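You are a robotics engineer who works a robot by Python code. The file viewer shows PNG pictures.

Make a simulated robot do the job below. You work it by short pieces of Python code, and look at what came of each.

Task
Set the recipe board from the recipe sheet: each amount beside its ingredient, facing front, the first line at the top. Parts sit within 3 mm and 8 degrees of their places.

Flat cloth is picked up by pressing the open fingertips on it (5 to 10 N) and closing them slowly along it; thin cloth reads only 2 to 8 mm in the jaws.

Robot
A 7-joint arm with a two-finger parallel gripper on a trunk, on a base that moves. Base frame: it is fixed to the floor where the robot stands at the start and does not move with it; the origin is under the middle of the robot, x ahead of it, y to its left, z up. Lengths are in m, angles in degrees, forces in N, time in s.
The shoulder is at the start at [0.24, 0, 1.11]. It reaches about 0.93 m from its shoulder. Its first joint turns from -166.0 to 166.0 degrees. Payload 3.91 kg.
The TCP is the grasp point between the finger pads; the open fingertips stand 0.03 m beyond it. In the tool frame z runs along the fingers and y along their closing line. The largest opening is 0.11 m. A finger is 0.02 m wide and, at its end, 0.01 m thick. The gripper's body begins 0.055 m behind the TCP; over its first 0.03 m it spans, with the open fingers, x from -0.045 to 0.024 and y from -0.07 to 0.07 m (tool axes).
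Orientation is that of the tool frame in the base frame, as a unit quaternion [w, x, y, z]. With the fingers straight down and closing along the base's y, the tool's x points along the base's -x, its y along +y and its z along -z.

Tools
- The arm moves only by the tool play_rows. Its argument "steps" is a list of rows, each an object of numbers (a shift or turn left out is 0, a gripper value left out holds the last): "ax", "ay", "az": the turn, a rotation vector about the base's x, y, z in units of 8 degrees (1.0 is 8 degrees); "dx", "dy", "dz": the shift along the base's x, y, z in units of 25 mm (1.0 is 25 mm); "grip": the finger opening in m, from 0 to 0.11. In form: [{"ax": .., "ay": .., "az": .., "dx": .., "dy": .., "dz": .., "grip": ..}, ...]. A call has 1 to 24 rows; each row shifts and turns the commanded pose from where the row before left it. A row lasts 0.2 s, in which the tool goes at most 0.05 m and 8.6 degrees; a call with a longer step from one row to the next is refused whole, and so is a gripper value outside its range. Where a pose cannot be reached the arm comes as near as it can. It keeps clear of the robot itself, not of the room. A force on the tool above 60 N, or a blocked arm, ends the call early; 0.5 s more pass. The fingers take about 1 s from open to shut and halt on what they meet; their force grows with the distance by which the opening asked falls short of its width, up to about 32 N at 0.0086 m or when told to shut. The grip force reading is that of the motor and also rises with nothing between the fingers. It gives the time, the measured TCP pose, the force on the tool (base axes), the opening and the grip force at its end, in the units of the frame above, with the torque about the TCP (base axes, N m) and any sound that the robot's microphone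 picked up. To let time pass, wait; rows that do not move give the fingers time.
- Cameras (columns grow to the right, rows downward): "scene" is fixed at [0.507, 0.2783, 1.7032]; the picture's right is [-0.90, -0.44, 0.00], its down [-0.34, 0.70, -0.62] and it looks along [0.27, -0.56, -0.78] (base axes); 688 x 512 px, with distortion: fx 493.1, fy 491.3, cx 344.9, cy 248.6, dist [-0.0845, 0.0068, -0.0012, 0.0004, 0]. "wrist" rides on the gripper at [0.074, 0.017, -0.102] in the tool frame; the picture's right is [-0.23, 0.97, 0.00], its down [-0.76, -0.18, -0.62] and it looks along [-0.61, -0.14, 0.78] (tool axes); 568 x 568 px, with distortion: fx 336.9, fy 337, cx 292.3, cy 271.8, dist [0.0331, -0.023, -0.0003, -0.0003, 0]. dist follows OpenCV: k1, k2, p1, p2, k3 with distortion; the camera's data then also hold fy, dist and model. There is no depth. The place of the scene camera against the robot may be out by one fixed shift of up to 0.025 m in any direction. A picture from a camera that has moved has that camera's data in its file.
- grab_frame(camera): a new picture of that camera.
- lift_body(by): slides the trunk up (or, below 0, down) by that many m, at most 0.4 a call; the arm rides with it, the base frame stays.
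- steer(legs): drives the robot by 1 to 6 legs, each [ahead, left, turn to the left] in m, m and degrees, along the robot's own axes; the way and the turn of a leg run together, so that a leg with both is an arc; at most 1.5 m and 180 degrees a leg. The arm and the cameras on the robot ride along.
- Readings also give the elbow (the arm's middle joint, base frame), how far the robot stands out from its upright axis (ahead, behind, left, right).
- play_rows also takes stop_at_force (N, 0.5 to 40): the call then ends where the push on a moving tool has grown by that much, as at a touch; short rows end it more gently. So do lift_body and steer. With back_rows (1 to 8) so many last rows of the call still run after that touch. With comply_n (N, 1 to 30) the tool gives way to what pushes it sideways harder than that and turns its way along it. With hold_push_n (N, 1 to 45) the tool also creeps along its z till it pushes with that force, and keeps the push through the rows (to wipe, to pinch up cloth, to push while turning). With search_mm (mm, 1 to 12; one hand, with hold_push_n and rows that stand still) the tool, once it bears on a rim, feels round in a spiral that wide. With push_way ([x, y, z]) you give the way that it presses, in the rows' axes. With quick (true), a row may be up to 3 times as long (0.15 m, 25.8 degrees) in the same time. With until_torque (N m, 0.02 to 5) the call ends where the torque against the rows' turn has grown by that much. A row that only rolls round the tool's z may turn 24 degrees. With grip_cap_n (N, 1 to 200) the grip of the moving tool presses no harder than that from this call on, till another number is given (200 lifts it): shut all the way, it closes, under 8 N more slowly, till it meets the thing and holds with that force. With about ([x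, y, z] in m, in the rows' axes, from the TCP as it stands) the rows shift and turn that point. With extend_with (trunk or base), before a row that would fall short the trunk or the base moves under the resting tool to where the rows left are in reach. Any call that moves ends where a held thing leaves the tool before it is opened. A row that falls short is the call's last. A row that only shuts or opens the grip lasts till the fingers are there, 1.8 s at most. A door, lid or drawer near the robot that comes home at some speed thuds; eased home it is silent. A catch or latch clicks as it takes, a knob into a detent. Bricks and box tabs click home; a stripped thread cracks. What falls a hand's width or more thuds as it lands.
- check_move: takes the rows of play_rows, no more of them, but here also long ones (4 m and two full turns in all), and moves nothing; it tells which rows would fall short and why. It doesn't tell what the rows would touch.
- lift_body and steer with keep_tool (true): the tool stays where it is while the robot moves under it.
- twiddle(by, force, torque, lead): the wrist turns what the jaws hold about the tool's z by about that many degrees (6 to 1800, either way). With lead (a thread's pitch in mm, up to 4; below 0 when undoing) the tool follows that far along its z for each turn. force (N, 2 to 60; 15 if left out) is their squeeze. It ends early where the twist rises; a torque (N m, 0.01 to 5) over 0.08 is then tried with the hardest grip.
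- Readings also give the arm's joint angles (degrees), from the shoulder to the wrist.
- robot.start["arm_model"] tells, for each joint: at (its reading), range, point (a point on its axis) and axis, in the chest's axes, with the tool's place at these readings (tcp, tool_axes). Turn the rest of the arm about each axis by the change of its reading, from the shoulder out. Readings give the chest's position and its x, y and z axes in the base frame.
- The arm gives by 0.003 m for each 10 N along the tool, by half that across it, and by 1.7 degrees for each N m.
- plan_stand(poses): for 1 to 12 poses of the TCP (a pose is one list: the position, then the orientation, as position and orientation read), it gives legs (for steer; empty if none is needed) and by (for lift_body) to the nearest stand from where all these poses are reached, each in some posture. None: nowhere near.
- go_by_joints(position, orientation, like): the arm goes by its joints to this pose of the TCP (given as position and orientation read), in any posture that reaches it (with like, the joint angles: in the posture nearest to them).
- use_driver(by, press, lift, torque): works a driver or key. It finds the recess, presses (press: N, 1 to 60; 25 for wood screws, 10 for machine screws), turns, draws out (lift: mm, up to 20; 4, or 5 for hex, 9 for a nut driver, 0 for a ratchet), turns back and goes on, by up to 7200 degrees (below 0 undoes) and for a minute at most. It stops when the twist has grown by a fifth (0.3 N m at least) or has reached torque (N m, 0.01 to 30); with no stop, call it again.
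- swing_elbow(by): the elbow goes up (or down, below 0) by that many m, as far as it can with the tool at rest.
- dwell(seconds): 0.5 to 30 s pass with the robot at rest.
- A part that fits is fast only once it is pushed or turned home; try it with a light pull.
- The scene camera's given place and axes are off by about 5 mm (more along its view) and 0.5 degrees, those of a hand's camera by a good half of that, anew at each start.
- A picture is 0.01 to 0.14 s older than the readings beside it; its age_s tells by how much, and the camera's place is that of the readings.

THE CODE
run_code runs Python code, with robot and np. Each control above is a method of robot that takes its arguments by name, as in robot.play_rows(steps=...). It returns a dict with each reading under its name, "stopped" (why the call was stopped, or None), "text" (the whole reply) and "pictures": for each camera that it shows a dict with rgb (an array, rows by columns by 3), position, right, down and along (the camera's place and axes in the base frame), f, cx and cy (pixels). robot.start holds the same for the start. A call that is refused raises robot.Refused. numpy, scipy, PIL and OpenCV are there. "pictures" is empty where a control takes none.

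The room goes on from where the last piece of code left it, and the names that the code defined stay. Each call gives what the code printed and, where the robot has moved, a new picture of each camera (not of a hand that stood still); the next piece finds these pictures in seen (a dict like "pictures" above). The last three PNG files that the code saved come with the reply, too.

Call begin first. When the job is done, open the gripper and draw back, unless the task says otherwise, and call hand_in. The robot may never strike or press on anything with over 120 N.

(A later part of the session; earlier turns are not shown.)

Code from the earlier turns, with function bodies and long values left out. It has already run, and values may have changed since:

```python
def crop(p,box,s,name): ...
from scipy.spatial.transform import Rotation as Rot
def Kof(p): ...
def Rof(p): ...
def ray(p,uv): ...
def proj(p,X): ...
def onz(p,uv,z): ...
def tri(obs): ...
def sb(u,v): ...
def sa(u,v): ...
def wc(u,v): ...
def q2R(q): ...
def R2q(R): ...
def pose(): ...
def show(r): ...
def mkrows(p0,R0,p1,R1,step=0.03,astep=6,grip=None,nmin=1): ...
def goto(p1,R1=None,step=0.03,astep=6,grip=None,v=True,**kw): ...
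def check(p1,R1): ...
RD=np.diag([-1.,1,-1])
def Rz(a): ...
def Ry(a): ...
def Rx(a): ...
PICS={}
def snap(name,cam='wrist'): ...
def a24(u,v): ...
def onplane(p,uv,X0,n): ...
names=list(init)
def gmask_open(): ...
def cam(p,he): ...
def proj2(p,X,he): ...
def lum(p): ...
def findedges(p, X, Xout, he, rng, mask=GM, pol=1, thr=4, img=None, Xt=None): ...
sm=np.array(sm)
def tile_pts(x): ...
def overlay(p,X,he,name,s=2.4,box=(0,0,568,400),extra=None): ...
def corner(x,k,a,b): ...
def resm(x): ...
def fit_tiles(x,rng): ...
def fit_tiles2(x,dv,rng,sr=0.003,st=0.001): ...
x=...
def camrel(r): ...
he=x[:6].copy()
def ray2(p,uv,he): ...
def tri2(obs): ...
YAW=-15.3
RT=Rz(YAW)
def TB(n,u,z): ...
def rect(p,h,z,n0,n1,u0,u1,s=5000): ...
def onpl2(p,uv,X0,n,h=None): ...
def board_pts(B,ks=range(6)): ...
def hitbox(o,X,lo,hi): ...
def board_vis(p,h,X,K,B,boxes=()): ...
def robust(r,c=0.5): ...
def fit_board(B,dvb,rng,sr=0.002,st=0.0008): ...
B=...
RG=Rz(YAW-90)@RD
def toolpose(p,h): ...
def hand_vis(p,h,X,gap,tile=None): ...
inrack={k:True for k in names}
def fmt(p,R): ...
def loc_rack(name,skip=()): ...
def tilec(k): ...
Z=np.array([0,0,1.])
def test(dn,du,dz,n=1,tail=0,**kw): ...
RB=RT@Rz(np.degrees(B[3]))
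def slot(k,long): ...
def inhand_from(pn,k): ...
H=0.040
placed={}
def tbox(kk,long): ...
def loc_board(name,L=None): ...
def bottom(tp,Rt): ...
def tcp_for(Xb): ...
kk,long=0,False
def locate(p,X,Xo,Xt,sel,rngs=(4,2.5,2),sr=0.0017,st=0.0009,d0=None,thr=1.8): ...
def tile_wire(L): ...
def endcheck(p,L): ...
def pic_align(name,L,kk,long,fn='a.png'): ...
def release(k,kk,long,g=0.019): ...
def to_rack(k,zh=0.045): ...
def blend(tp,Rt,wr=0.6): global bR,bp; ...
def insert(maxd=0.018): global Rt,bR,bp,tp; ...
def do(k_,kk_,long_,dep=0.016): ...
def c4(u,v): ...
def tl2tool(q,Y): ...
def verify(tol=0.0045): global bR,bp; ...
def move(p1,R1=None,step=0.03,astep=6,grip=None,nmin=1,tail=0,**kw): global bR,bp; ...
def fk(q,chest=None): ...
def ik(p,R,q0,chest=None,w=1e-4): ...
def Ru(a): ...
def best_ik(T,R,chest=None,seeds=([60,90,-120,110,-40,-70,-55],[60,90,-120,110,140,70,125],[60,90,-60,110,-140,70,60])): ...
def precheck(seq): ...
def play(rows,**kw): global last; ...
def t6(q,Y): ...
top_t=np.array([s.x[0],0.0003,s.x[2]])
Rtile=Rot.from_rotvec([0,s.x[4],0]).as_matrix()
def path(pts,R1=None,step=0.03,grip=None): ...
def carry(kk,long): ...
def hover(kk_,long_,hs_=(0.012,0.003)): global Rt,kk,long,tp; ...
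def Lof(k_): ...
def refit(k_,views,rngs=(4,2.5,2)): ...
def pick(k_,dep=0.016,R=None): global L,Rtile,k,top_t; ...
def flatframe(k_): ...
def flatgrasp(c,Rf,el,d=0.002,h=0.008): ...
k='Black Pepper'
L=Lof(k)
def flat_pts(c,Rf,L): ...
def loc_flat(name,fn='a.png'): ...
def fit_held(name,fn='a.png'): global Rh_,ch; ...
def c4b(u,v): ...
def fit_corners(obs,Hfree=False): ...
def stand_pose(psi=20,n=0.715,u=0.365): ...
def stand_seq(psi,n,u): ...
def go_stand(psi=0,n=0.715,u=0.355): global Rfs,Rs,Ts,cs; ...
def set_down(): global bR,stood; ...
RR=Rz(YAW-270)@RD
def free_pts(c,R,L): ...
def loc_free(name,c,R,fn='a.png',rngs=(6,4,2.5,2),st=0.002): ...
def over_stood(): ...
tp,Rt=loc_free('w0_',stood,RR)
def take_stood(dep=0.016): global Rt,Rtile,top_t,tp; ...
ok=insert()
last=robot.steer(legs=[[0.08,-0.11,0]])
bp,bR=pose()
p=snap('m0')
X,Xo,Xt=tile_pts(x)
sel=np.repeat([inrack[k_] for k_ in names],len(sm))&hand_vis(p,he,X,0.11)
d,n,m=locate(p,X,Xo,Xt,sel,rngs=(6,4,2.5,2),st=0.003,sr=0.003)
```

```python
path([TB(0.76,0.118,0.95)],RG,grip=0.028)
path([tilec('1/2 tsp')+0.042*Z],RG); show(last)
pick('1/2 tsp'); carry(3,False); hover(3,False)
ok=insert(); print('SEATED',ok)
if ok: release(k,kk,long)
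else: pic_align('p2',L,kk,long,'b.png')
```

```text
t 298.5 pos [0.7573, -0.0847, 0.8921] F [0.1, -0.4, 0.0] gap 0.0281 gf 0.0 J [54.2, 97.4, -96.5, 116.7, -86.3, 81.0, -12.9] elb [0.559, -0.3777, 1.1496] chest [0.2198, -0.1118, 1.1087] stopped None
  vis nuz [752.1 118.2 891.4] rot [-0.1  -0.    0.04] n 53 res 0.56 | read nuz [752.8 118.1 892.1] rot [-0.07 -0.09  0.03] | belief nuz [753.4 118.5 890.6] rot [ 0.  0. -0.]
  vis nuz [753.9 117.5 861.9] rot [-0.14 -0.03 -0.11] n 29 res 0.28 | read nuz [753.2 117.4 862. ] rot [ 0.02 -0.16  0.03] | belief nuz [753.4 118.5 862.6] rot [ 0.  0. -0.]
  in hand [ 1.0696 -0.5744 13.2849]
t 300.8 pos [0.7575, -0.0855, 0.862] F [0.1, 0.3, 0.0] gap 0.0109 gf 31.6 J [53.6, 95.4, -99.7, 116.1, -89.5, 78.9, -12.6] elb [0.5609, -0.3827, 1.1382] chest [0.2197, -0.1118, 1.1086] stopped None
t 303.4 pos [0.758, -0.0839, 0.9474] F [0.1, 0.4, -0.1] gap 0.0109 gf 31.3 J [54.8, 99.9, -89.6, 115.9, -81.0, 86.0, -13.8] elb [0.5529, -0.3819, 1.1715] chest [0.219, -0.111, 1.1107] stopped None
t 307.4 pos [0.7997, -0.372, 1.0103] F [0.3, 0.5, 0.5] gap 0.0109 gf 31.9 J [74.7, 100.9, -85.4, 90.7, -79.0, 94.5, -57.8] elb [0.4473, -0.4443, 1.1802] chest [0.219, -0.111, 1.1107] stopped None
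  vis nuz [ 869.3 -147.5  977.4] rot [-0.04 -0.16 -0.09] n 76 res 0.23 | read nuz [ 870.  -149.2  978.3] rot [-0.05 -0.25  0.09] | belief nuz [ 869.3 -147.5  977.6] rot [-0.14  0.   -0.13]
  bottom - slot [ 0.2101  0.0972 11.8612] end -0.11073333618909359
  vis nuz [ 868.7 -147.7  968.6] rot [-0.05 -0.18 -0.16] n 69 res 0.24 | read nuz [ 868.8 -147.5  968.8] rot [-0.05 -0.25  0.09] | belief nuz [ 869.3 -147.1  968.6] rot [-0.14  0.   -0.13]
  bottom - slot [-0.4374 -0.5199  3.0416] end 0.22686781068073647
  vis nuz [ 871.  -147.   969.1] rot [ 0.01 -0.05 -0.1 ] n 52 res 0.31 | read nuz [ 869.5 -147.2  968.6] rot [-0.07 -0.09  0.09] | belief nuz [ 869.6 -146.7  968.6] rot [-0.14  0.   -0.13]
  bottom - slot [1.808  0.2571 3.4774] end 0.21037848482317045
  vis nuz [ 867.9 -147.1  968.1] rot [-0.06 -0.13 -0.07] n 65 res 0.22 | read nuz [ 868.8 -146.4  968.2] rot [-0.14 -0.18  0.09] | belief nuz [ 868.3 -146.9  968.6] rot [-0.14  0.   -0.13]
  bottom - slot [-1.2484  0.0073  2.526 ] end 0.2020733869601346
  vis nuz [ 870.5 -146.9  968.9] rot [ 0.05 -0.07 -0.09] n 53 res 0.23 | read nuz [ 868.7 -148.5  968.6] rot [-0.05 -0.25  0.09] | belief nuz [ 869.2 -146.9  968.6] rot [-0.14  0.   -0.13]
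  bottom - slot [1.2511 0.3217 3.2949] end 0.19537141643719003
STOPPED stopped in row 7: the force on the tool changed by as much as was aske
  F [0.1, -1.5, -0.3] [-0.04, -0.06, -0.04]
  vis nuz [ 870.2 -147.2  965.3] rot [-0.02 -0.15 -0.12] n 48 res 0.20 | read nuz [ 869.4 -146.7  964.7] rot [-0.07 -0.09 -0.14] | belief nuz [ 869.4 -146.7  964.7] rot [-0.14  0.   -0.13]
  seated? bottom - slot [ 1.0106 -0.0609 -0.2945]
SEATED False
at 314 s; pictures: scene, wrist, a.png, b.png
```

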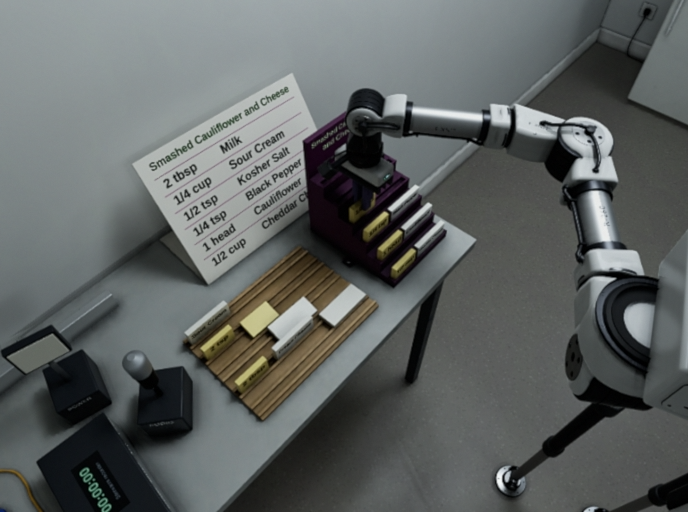

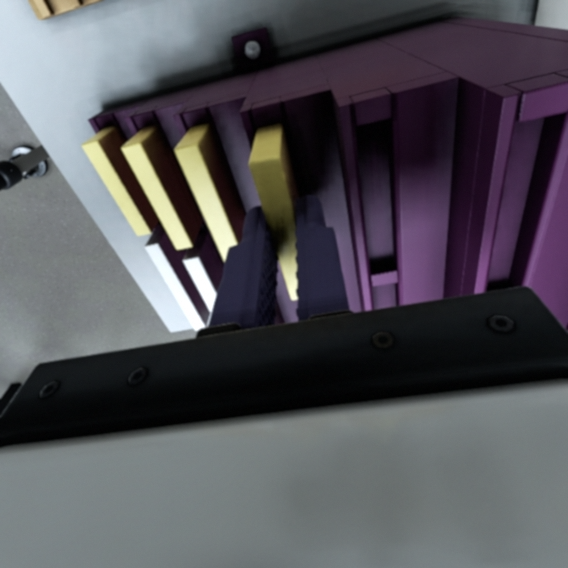

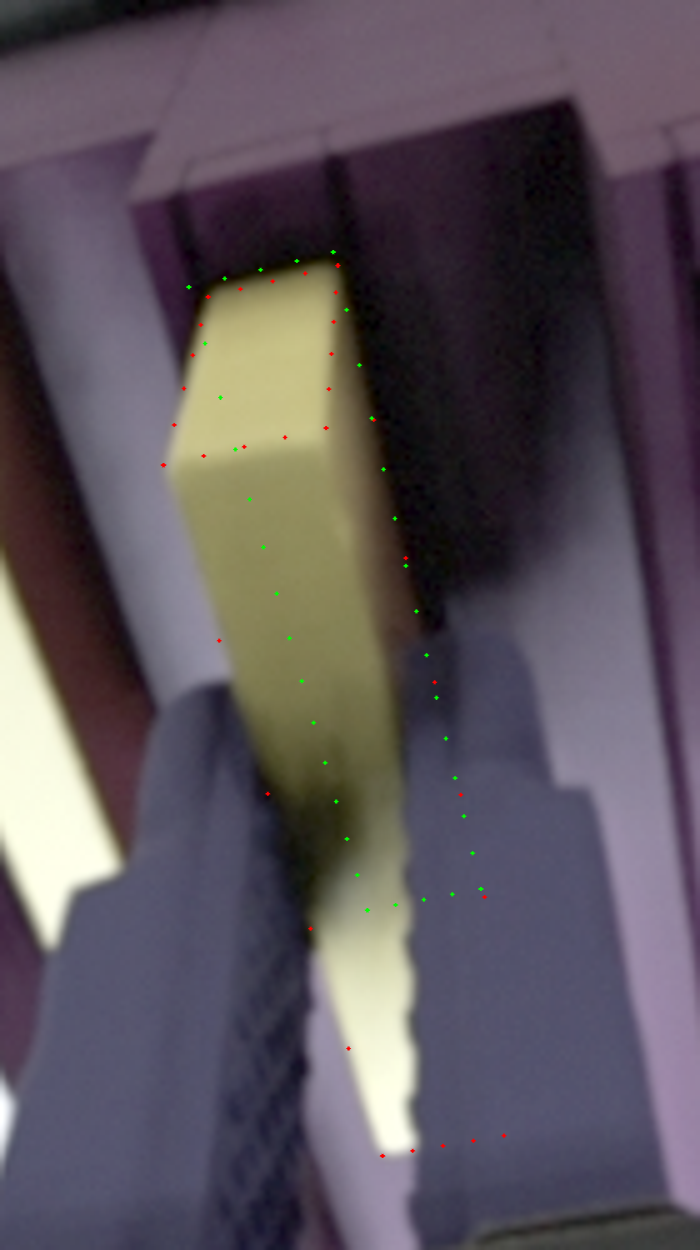

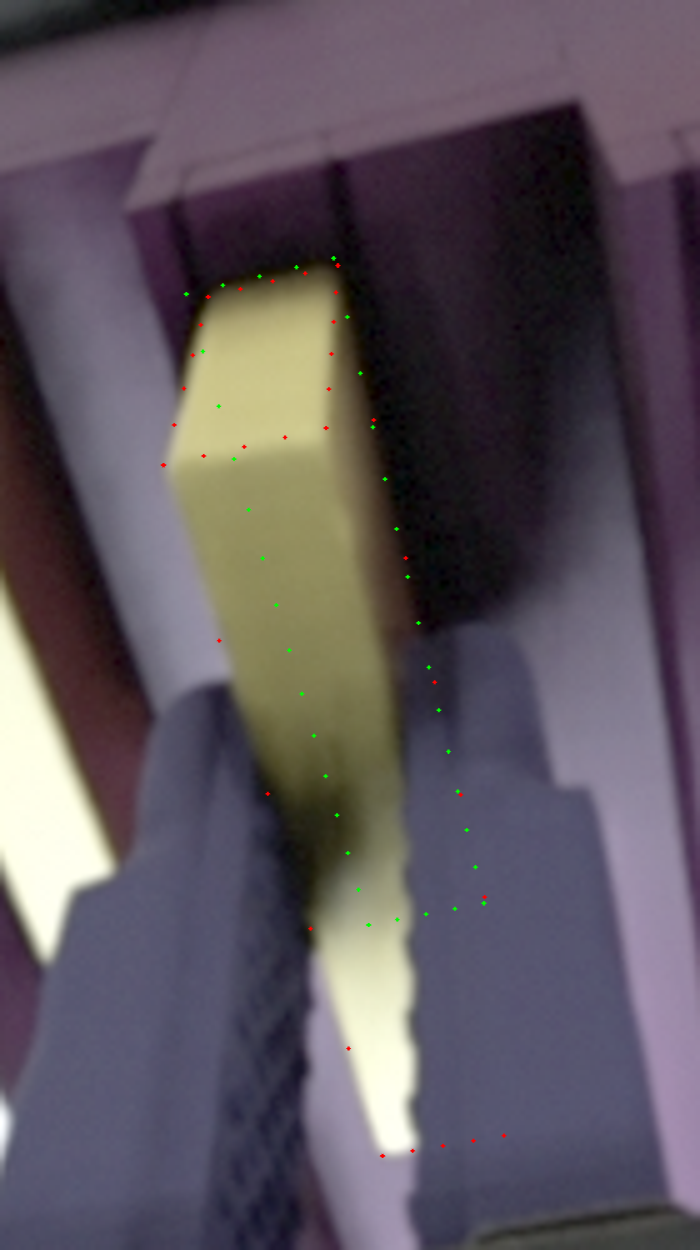

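```python
def board_sel(p,L,gap):
    X,Xo,Xt,ty,K=board_pts(B); o=cam(p,he)[0]@RT
    tile=None if L is None else (top_t-[L/2+.002,.0085,.002],top_t+[L/2+.002,.0085,H+.001])
    sel=board_vis(p,he,X,K,B,[tbox(*s) for s in placed.values()])&hand_vis(p,he,X,gap,tile)
    dn=(X@RT)[:,0]-o[0]; dz=o[2]-X[:,2]
    sel&=~((ty==7)&(o[1]<B[1]+0.02)); sel&=~((ty==0)&((dn<0.015)|(K==0)))
    sel&=~(np.isin(ty,(1,2))&(abs(dn/dz)>0.45))&(dz>0.05)
    return X,Xo,Xt,sel,ty,K
for nm in('p1','p2'):
    p=PICS[nm]; X,Xo,Xt,sel,ty,K=board_sel(p,L,0.011)
    for dn_ in(-2,-1,0,1,2):
        d0=np.r_[0,0,0,Rof(p).T@TB(dn_/1000,0,0)]
        d,n,m=locate(p,X,Xo,Xt,sel,rngs=(2.5,2,2),d0=d0); tp,Rt=toolpose(p,he+d)
        print(nm,dn_,n,round(m,2),'score %.1f'%np.exp(-(p['res']/.6)**2).sum(),((bottom(tp,Rt)-slot(kk,long))@RB*1000).round(2),np.bincount(ty[p['ok']],minlength=8))
p=PICS['p2']; TCp=dict(p);TCp['rgb']=(255*(p['rgb']/255.)**0.6).astype(np.uint8)
d,n,m=locate(p,X,Xo,Xt,sel); overlay(TCp,X[sel],he+d,'a.png',s=4,box=(230,60,568,310),extra=p['e'][p['ok']])
```

```text
p1 -2 68 0.28 score 51.3 [-0.27 -0.    2.56] [ 8 10 17 10  5  5  0 13]
p1 -1 68 0.28 score 51.3 [-0.27 -0.    2.56] [ 8 10 17 10  5  5  0 13]
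p1 0 53 0.23 score 37.1 [1.25 0.32 3.3 ] [ 0  0 17 10  5  5  0 16]
p1 1 48 0.22 score 36.6 [1.28 0.32 3.25] [ 0  0 14 10  5  5  0 14]
p1 2 44 0.27 score 27.5 [4.61 0.3  3.02] [ 8  9  0  6  4  4  0 13]
p2 -2 61 0.23 score 48.3 [-0.55 -0.35 -0.86] [ 7  9 12 10  5  5  0 13]
p2 -1 61 0.23 score 48.3 [-0.55 -0.35 -0.86] [ 7  9 12 10  5  5  0 13]
p2 0 47 0.18 score 33.9 [ 1.02 -0.07 -0.31] [ 0  0 12 10  5  5  0 15]
p2 1 47 0.19 score 34.4 [ 1.02 -0.04 -0.3 ] [ 0  0 11 10  5  5  0 16]
p2 2 47 0.18 score 33.9 [ 1.02 -0.07 -0.31] [ 0  0 12 10  5  5  0 15]
at 314 s; pictures: a.png
```

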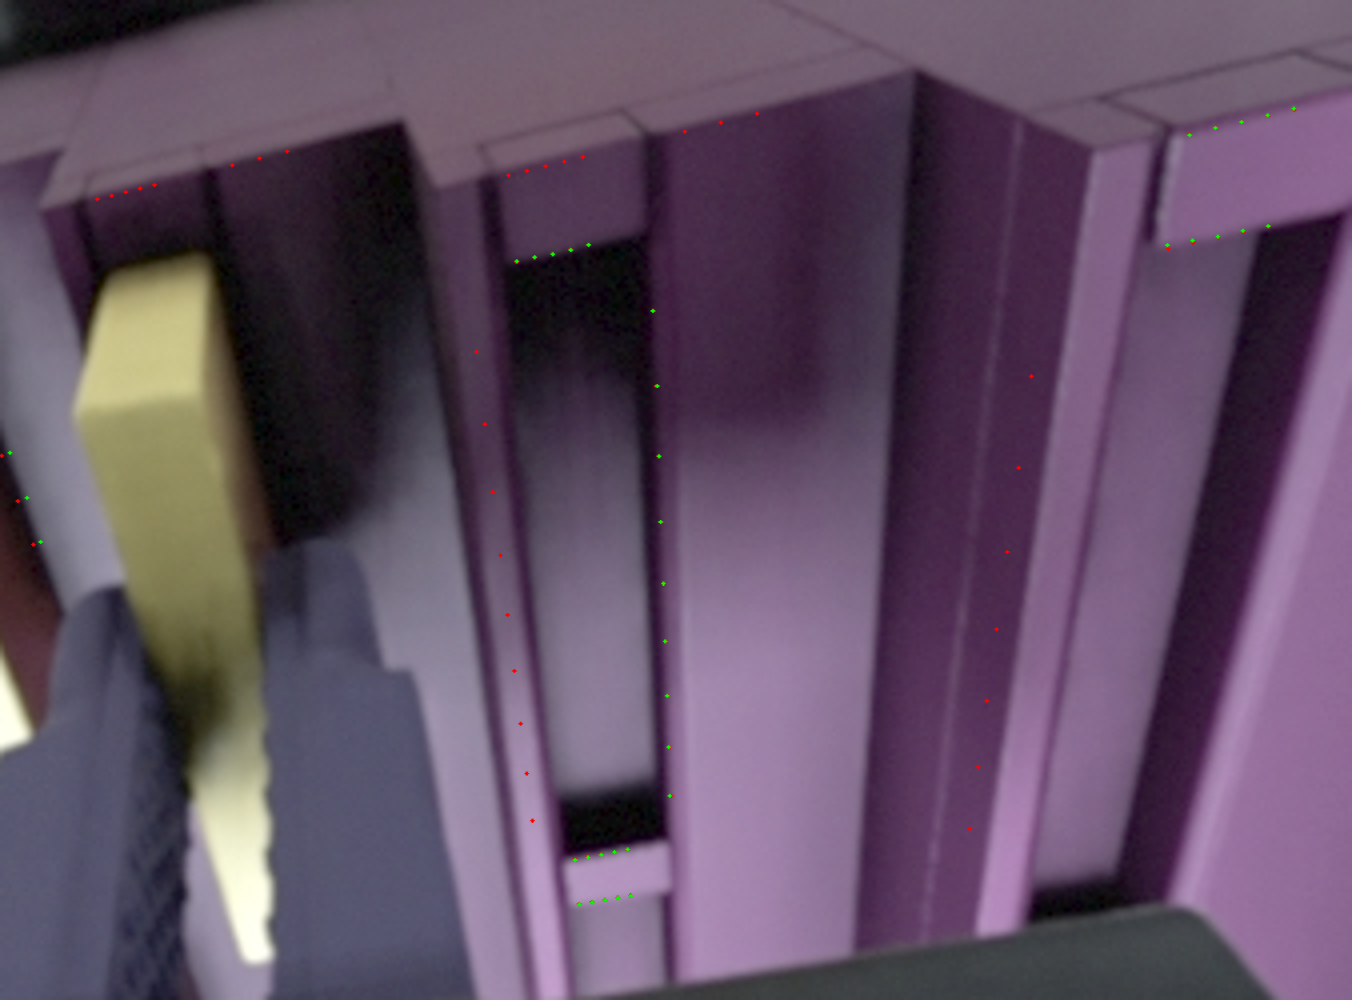

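```python
def loc_multi(p,X,Xo,Xt,sel):
    best=None
    for dn_ in(-2,-1,0,1,2):
        for du_ in(-1.2,0,1.2):
            d,n,m=locate(p,X,Xo,Xt,sel,rngs=(2.5,2),d0=np.r_[0,0,0,Rof(p).T@TB(dn_/1000,du_/1000,0)])
            sc=np.exp(-(p['res']/.6)**2).sum()
            if best is None or sc>best[0]: best=(sc,d)
    return locate(p,X,Xo,Xt,sel,rngs=(2,),d0=best[1])
def loc_board(name,L=None):
    p=snap(name); X,Xo,Xt,sel,ty,K=board_sel(p,L,last['finger_gap'])
    d,n,m=loc_multi(p,X,Xo,Xt,sel); tp,Rt=toolpose(p,he+d)
    print('  vis',fmt(tp,Rt),'n',n,np.bincount(ty[p['ok']],minlength=8),'res %.2f'%m,'| read',fmt(*pose()))
    return tp,Rt
def align():
    global tp,Rt
    for i in range(7):
        tp,Rt=loc_board('p1',L); e=(bottom(tp,Rt)-slot(kk,long))@RB; ec=endcheck(PICS['p1'],L); print('  bottom - slot',(e*1000).round(2),'end',ec)
        if abs(e[0])<0.0005 and abs(e[1])<0.00035: break
        assert abs(e[:2]).max()<0.003 and i<6
        move(bp-RB@[e[0]*.6,e[1]*.6,0],tail=1)
    pic_align('p1',L,kk,long)
def hover(kk_,long_,hs_=(0.012,0.003)):
    global kk,long,tp,Rt
    kk,long=kk_,long_
    r=move(*tcp_for(slot(kk,long)+hs_[0]*Z),step=0.008,stop_at_force=5); assert not r['stopped']
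    tp,Rt=loc_board('p0',L); ec=endcheck(PICS['p0'],L); print('  bottom - slot',((bottom(tp,Rt)-slot(kk,long))@RB*1000).round(2),'end',ec)
    assert np.linalg.norm(tp-bp)<0.005 and ec is not None and abs(ec)<1.6
    if abs(ec-0.35)>0.2: top_t[0]+=(ec-0.35)/1000*0.9
    blend(tp,Rt)
    r=move(*tcp_for(slot(kk,long)+hs_[1]*Z),step=0.003,stop_at_force=3); assert not r['stopped']
    align()
move(bp+0.004*Z,step=0.002)
align()
ok=insert(); print('SEATED',ok)
if ok: release(k,kk,long)
else: pic_align('p2',L,kk,long,'b.png')
```

```text
vis nuz [ 867.3 -146.6  969.5] rot [-0.05 -0.15 -0.08] n 66 [ 8 10 14 10  5  5  0 14] res 0.19 | read nuz [ 867.4 -146.2  969.6] rot [ 0.02 -0.16  0.03]
  bottom - slot [-1.83  0.55  3.92] end 0.24825628629719101
  vis nuz [ 868.3 -147.4  969.2] rot [-0.03 -0.05 -0.12] n 66 [ 8 10 16 10  5  5  0 12] res 0.25 | read nuz [ 869.7 -145.9  968.8] rot [ 0.09 -0.07  0.03]
  bottom - slot [-0.92 -0.21  3.65] end 0.23503475734485274
  vis nuz [ 869.7 -147.3  969.2] rot [-0.03 -0.1  -0.18] n 68 [ 8 10 16 10  5  5  0 14] res 0.22 | read nuz [ 870.  -147.6  970.1] rot [ 0.02 -0.16 -0.14]
  bottom - slot [ 0.54 -0.11  3.59] end 0.23711973704543532
  vis nuz [ 869.6 -147.3  969.2] rot [-0.04 -0.11 -0.16] n 66 [ 8 10 14 10  5  5  0 14] res 0.23 | read nuz [ 869.9 -147.5  970. ] rot [ 0.09 -0.07  0.03]
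  bottom - slot [ 0.41 -0.1   3.57] end 0.21999073717555717
STOPPED stopped in row 18: the force on the tool changed by as much as was ask
  F [0.3, -0.2, 0.3] [0.02, -0.01, -0.01]
  vis nuz [ 868.8 -147.1  956.4] rot [ 0.03 -0.06 -0.14] n 51 [ 6  9 13  8  5  0  0 10] res 0.22 | read nuz [ 869.6 -147.   956.5] rot [ 0.09 -0.07  0.03]
  seated? bottom - slot [-0.4182  0.0828 -9.2019]
SEATED True
t 321.5 pos [0.8, -0.3713, 0.9565] F [-0.1, -0.1, 0.3] gap 0.0188 gf 0.0 J [75.1, 97.2, -89.3, 92.8, -82.9, 90.3, -56.9] elb [0.4498, -0.4498, 1.157] chest [0.2188, -0.111, 1.1107] stopped None
at 324 s; pictures: scene, wrist, a.png
```

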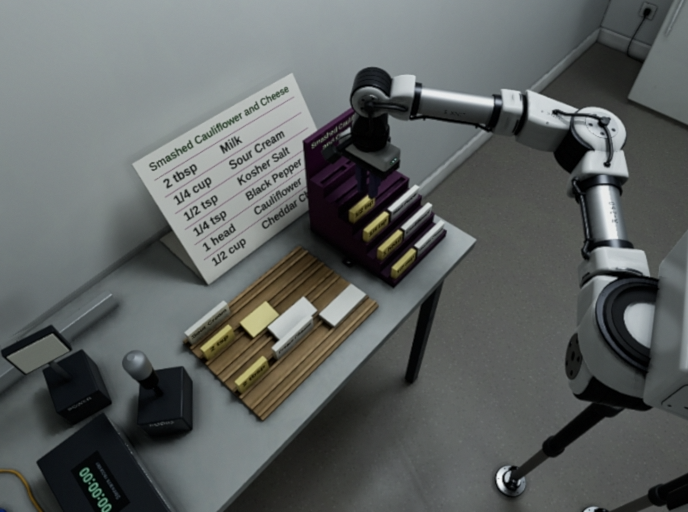

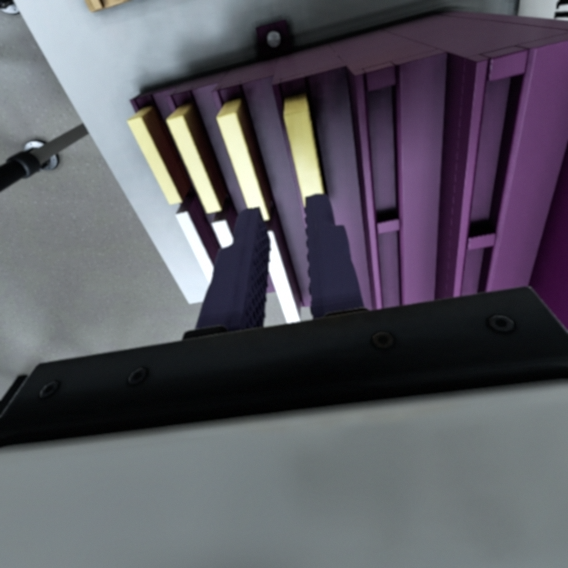

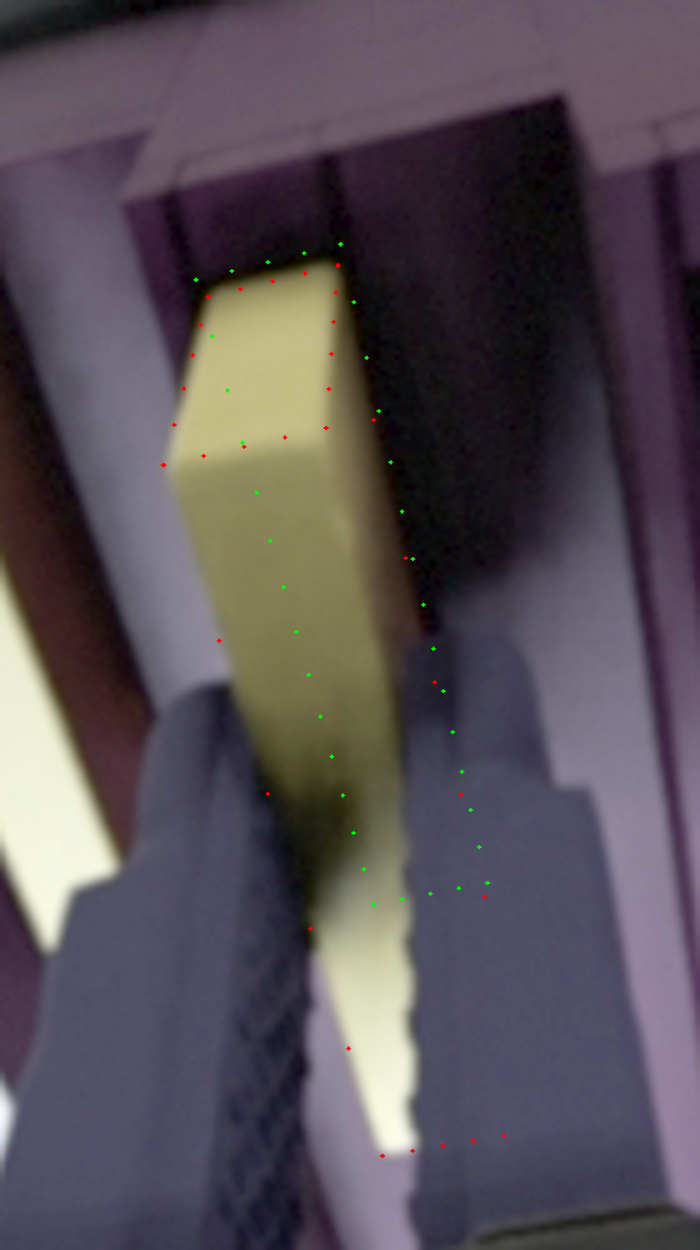

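```python
path([TB(0.85,0.02,1.02)],RG,grip=0.11)
move(TB(0.78,0.03,0.99),Rz(YAW)@RD)
k='Kosher Salt'; L=Lof(k); el=20
cF,Rf=flatframe(k); Tg,Rg=flatgrasp(cF,Rf,el,d=0.001,h=0.0075)
ch,Rh_=(cF-Tg)@Rg,Rg.T@Rf
for psi in(20,12,6,0):
    a,b=stand_seq(psi,0.718,0.355)
    try: precheck(a+b); r1_='ok'
    except Exception as e: r1_=str(e)[:110]
    Rr_=Rz(YAW-270+psi)@RD
    try: precheck(a[:3]+[(TB(0.722,.355,0.92),Rr_),(TB(0.722,.355,0.855),Rr_)]); r2_='ok'
    except Exception as e: r2_=str(e)[:90]
    print(psi,r1_,'|',r2_)
seq=[(Tg-0.07*Rg[:,2]+0.01*Z,Rg),(Tg-0.028*Rg[:,2],Rg)]
precheck(seq+[(Tg,Rg),(Tg+0.11*Z,Rg)])
for q,R in seq: move(q,R,step=0.015,astep=5); show(last)
tp,Rt=loc_flat('q0')
```

```text
20 ok | ok
12 ok | ok
6 ok | ok
0 ok | ok
t 330.3 pos [0.7272, -0.1862, 0.9204] F [-0.3, 0.2, 0.2] gap 0.11 gf 0.0 J [76.7, 92.8, -88.9, 133.9, -105.9, 83.0, -106.6] elb [0.4354, -0.4527, 1.1152] chest [0.2197, -0.1106, 1.1001] stopped None
t 331.6 pos [0.7394, -0.1915, 0.8699] F [0.2, 0.0, 0.1] gap 0.11 gf 0.1 J [75.6, 89.6, -96.3, 130.9, -112.8, 79.1, -107.1] elb [0.4418, -0.453, 1.0943] chest [0.2198, -0.1108, 1.1] stopped None
  tile centre in tool [-1.1  0.3 49.5] rot err [ 0.01  0.07 -0.02] 25 res 0.28 vis-belief [ 0.9 -0.3 -0.9]
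at 332 s; pictures: scene, wrist, a.png
```

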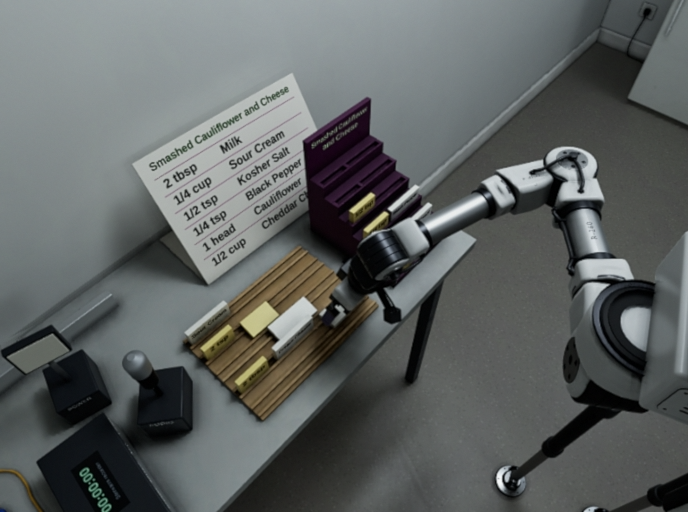

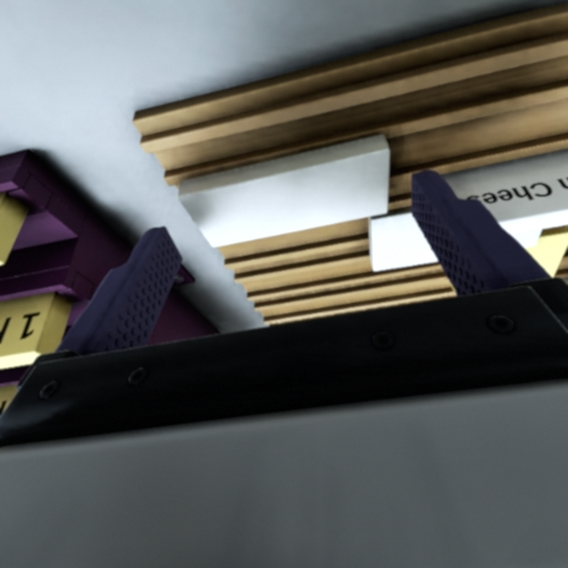

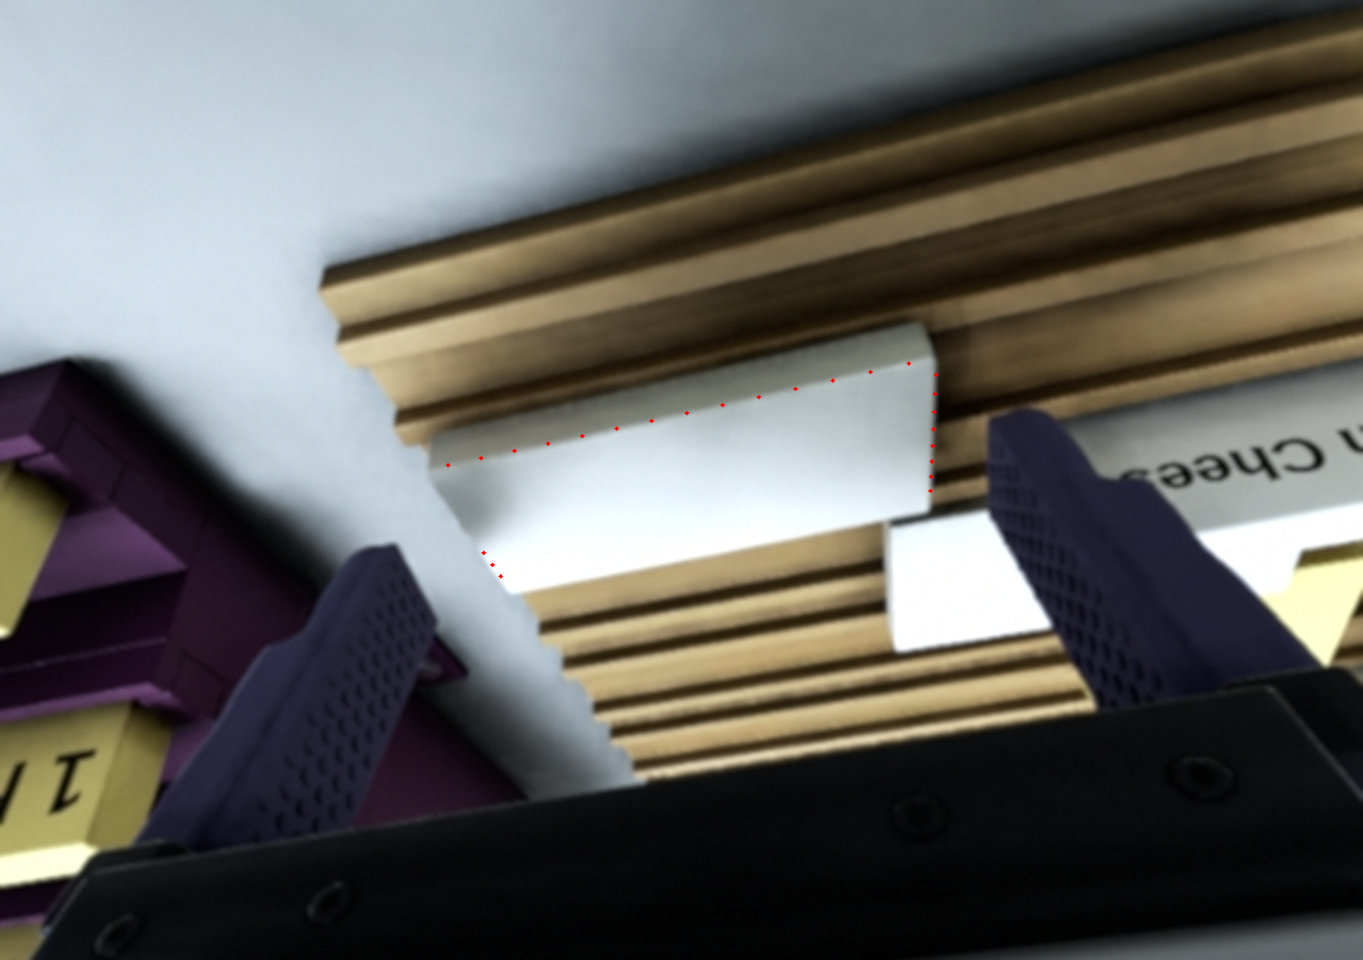

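```python
def take_flat():
    global tp,Rt,ch,Rh_
    blend(tp,Rt,0.3)
    r=move(Tg,Rg,step=0.003,stop_at_force=3); show(last)
    tp,Rt=loc_flat('q1','b.png')
    ch,Rh_=(cF-tp)@Rt,Rt.T@Rf; assert abs(ch[1])<0.003 and ch[2]<0.0255; ch[1]=0
    play([dict(grip=0.0)]); show(last); assert abs(last['finger_gap']-L)<0.004
    r=move(bp+0.02*Z,step=0.004,stop_at_force=5); assert not r['stopped']
    move(bp+0.09*Z,step=0.015); show(last)
    ch=ch+[-0.0013,0,0.0006]
    fit_held('q2')
take_flat()
```

```text
t 333.9 pos [0.7482, -0.1933, 0.8452] F [-0.4, 0.3, -0.4] gap 0.11 gf 0.1 J [74.6, 88.1, -99.7, 128.9, -116.1, 77.2, -107.2] elb [0.4498, -0.4469, 1.0855] chest [0.2198, -0.1108, 1.1] stopped None
  tile centre in tool [-1.6 -0.6 22.8] rot err [0.04 0.1  0.13] 28 res 0.28 vis-belief [-0.1  0.6  0.2]
t 335.0 pos [0.7481, -0.1933, 0.8452] F [0.4, 0.1, 0.1] gap 0.0993 gf 32.7 J [74.6, 88.1, -99.7, 128.9, -116.1, 77.2, -107.1] elb [0.4461, -0.4511, 1.0805] chest [0.2198, -0.1108, 1.1] stopped None
t 338.1 pos [0.7487, -0.1927, 0.9544] F [0.5, 0.3, -0.8] gap 0.0993 gf 31.5 J [75.3, 96.5, -84.9, 129.2, -99.8, 82.8, -109.7] elb [0.4452, -0.4473, 1.1456] chest [0.2197, -0.1107, 1.1] stopped None
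at 338 s; pictures: scene, wrist, b.png, a.png
```

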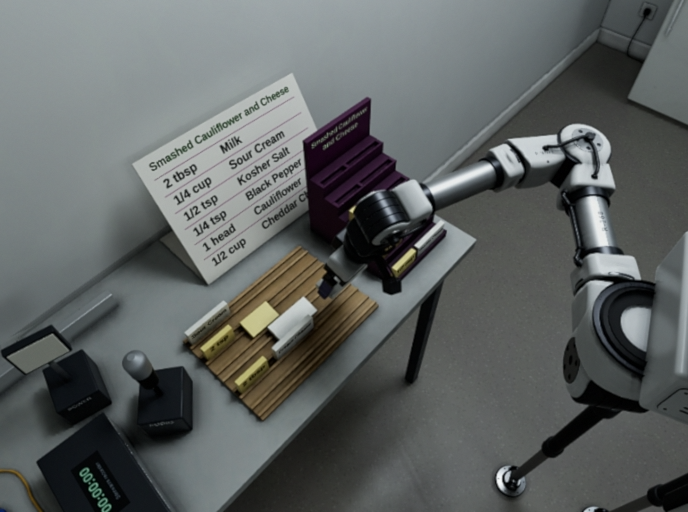

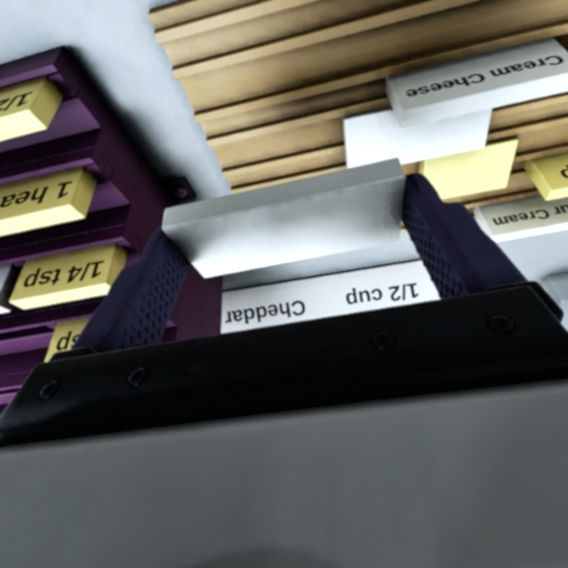

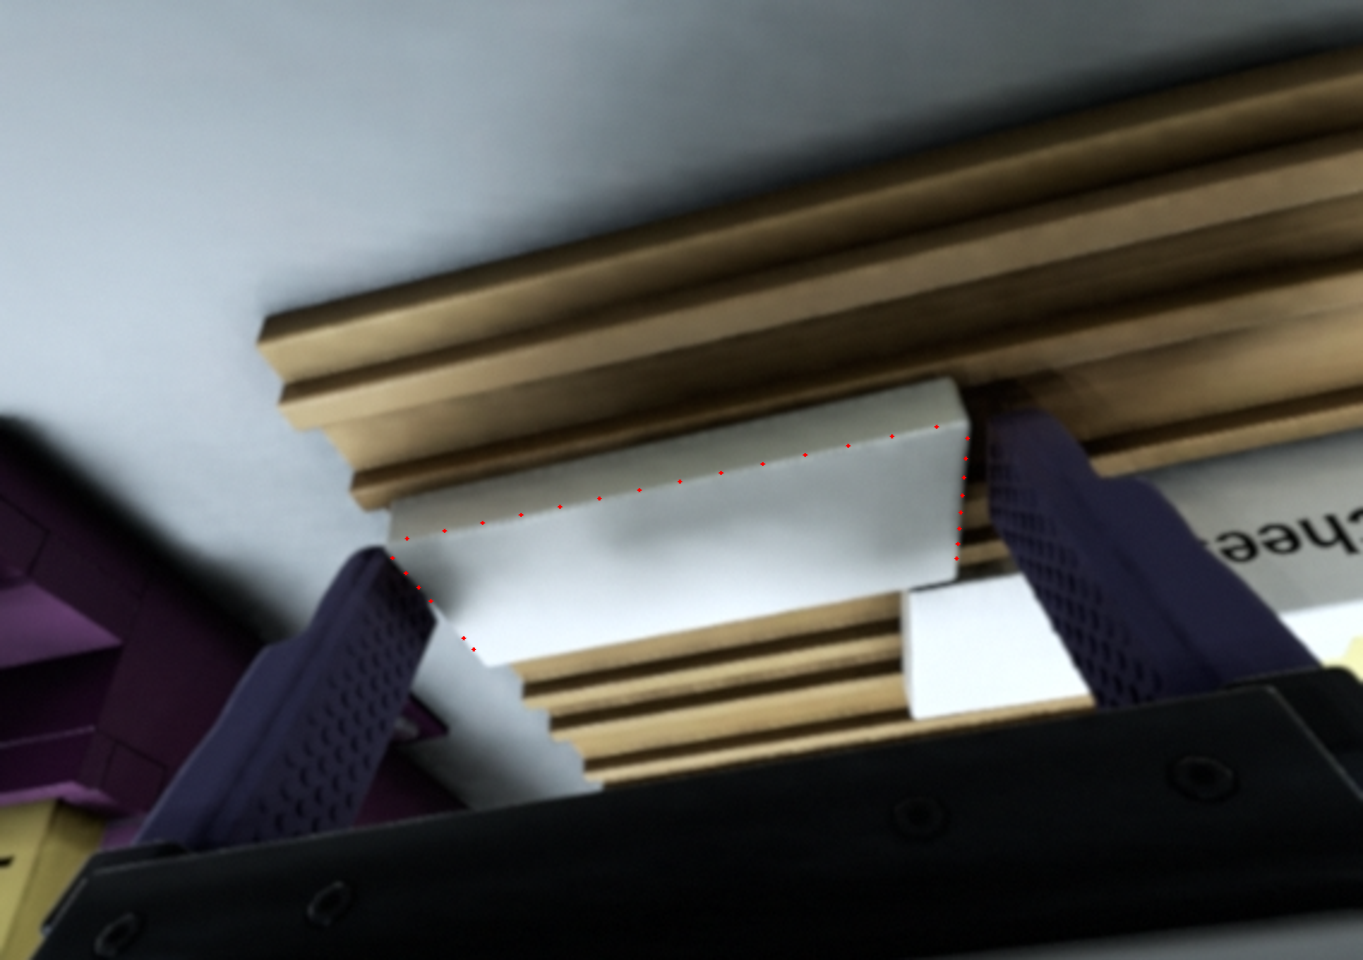

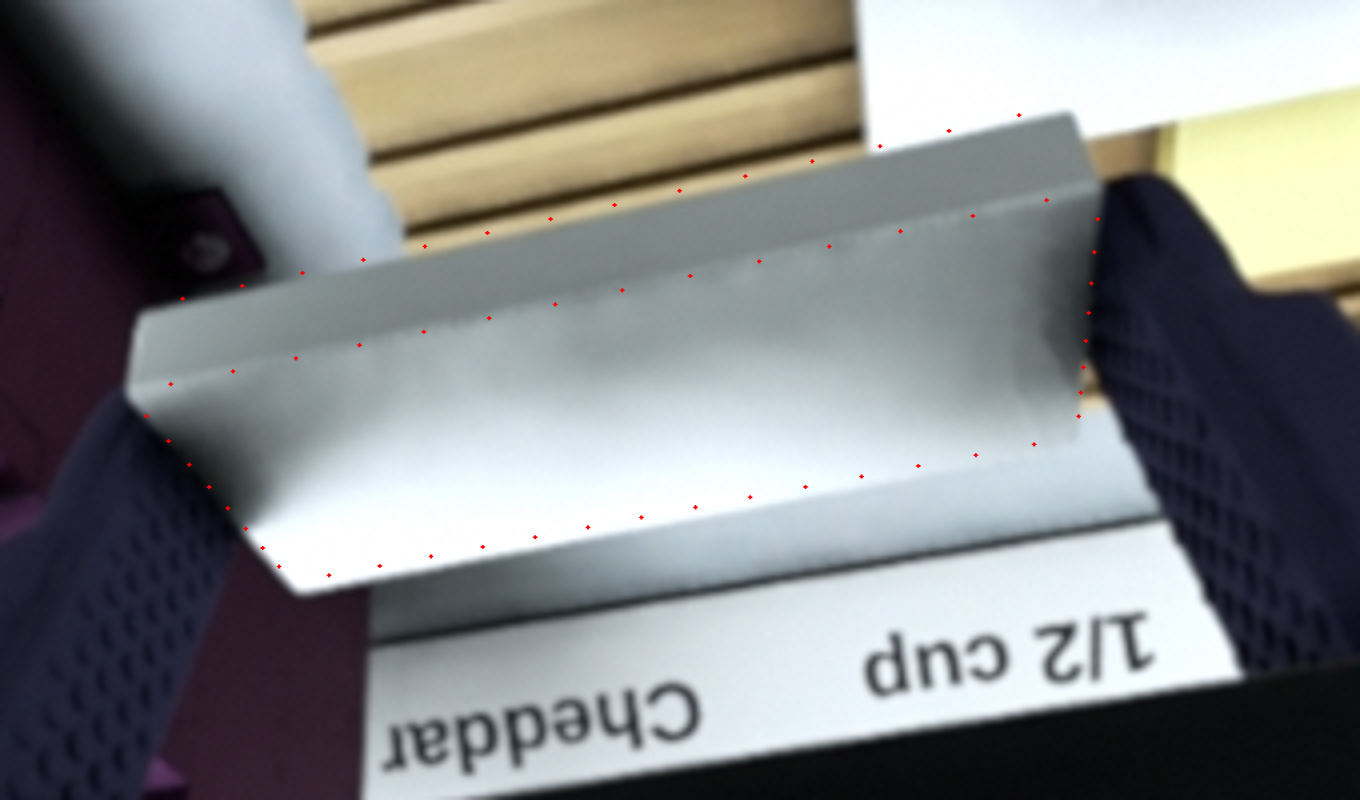

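```python
obs=[((-1,-1,0),(127,392)),((-1,1,0),(1103,184)),((1,-1,0),(298,596)),((1,1,0),(1076,440)),((-1,-1,1),(140,314)),((-1,1,1),(1072,111))]
print(ch*1000); q=fit_corners(obs); q2=fit_corners(obs,True)
ch=(q[:3]+q2[:3])/2; ch[1]=0; Rh_=Ry(np.degrees(q[3]+q2[3])/2)@Rh_
PSI=8
go_stand(PSI,0.718,0.36)
fit_held('q3')
```

```text
[-2.9496  0.     23.3988]
[-3.2  0.1 22.8] -1.9 0.04000008654690966 [ 0.1  0.4 -0.4  1.2 -1.3 -1.3  1.1  1.3  0.7 -0.9 -0.2 -1.   0. ]
[-3.5  0.1 23. ] -1.3 0.04068513568279065 [ 0.   0.5 -0.4  1.3 -0.7 -1.3  0.8  1.5  0.5 -1.  -0.2 -1.2  0. ]
t 352.0 pos [0.7661, 0.1604, 0.8451] F [0.1, 0.5, -1.1] gap 0.0993 gf 31.9 J [-2.8, 99.1, -130.5, 116.4, -152.0, 103.3, 141.2] elb [0.6765, -0.0681, 1.1474] chest [0.219, -0.1125, 1.1122] stopped None
at 352 s; pictures: scene, wrist, a.png
```

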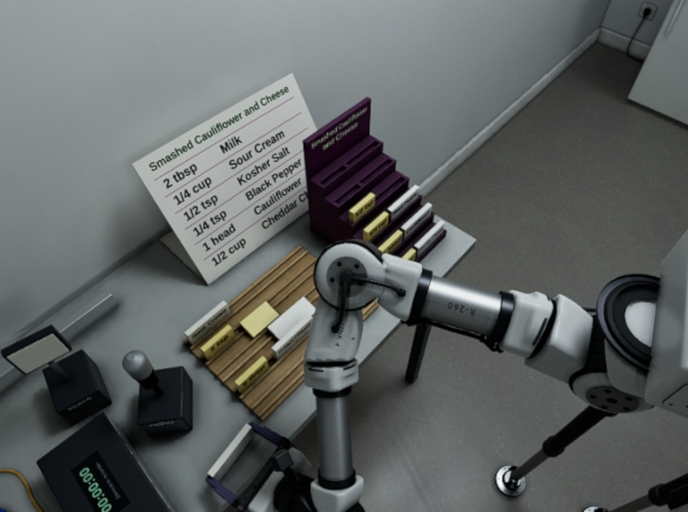

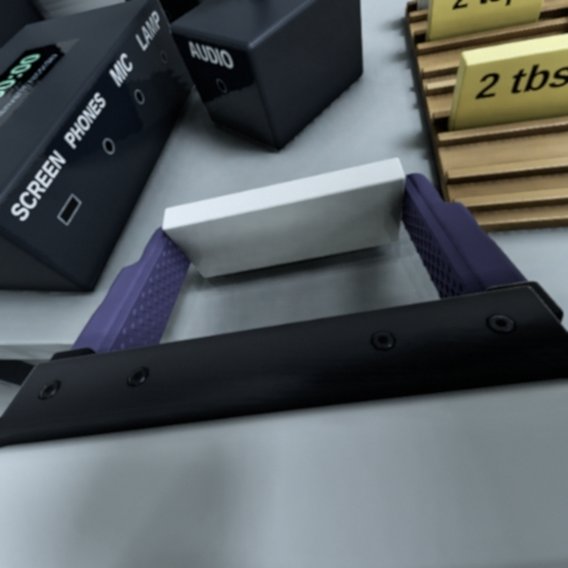

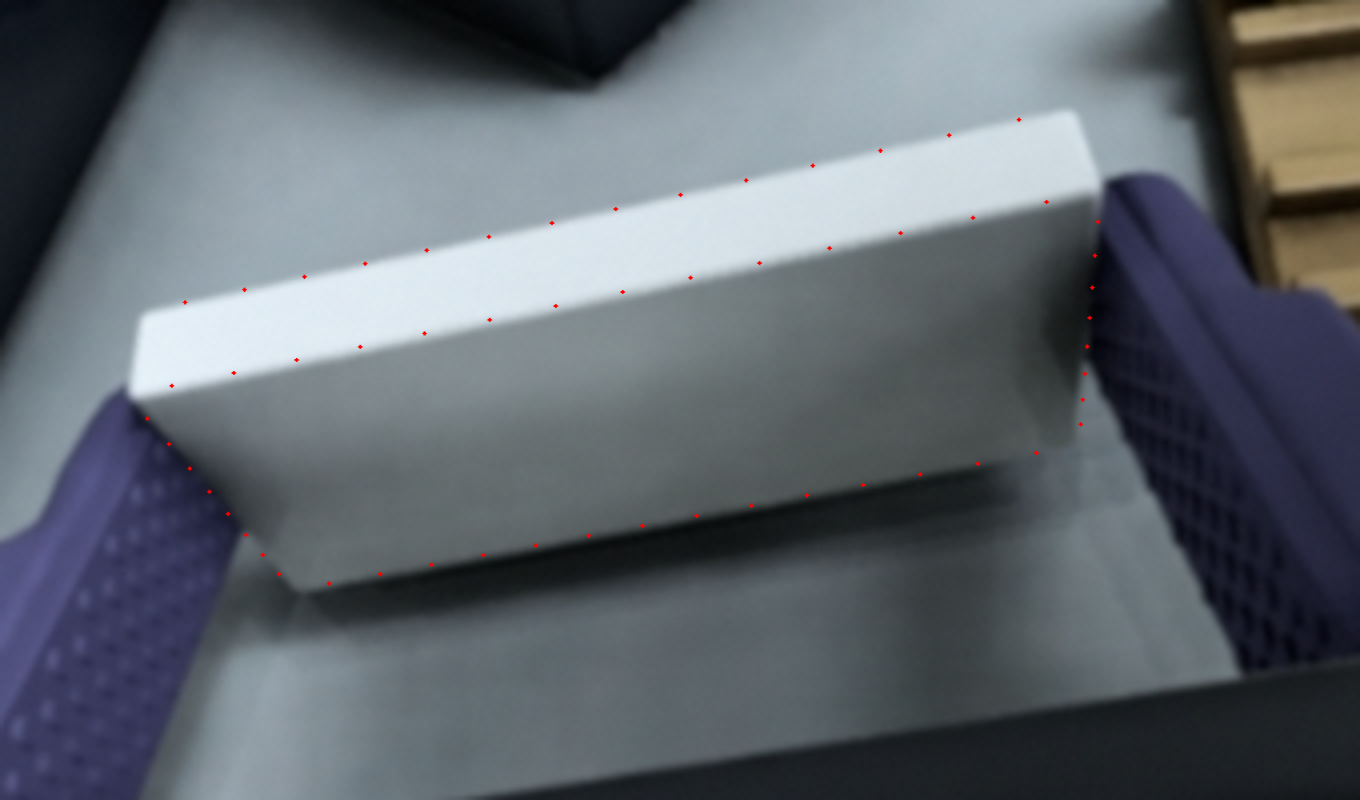

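```python
set_down()
RR=Rz(YAW-270+PSI)@RD
over_stood()
tp,Rt=loc_free('w0_',stood,RR)
```

```text
STOPPED stopped in row 19: the force on the tool changed by as much as was ask
t 356.2 pos [0.7654, 0.1608, 0.8314] F [-0.3, -0.1, 0.0] gap 0.0993 gf 31.7 J [-3.3, 97.5, -131.5, 115.1, -153.1, 103.2, 141.6] elb [0.6786, -0.0636, 1.1367] chest [0.2188, -0.1125, 1.1122] stopped stopped in row 19: the force on the tool changed by as much as was asked; the commanded pose now lies on the row's line, as far along as the tool got
  back-face centre [716.3 360.  820.9]
t 357.0 pos [0.7655, 0.1608, 0.8315] F [-0.2, -0.4, -0.4] gap 0.11 gf 0.0 J [-3.3, 97.5, -131.5, 115.1, -153.1, 103.2, 141.6] elb [0.6786, -0.0636, 1.1367] chest [0.2189, -0.1125, 1.1122] stopped None
t 360.2 pos [0.7326, 0.1661, 0.9135] F [0.6, 0.4, -0.2] gap 0.11 gf 0.1 J [-3.1, 107.3, -124.8, 124.7, -143.1, 107.0, 141.6] elb [0.666, -0.0651, 1.2045] chest [0.2202, -0.1116, 1.1152] stopped None
t 367.6 pos [0.7912, 0.1576, 0.8916] F [-1.4, 0.3, 0.5] gap 0.0318 gf 0.0 J [15.1, 104.1, -105.7, 93.9, -76.5, 73.5, 172.6] elb [0.6684, -0.1688, 1.1908] chest [0.2199, -0.1123, 1.1106] stopped None
  tile top in tool [ 0.9  0.9 50.2] rot err [ 0.07 -0.33  0.38] 19 res 0.27 vis-belief [0.7 0.7 0.2]
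at 368 s; pictures: scene, wrist, a.png
```

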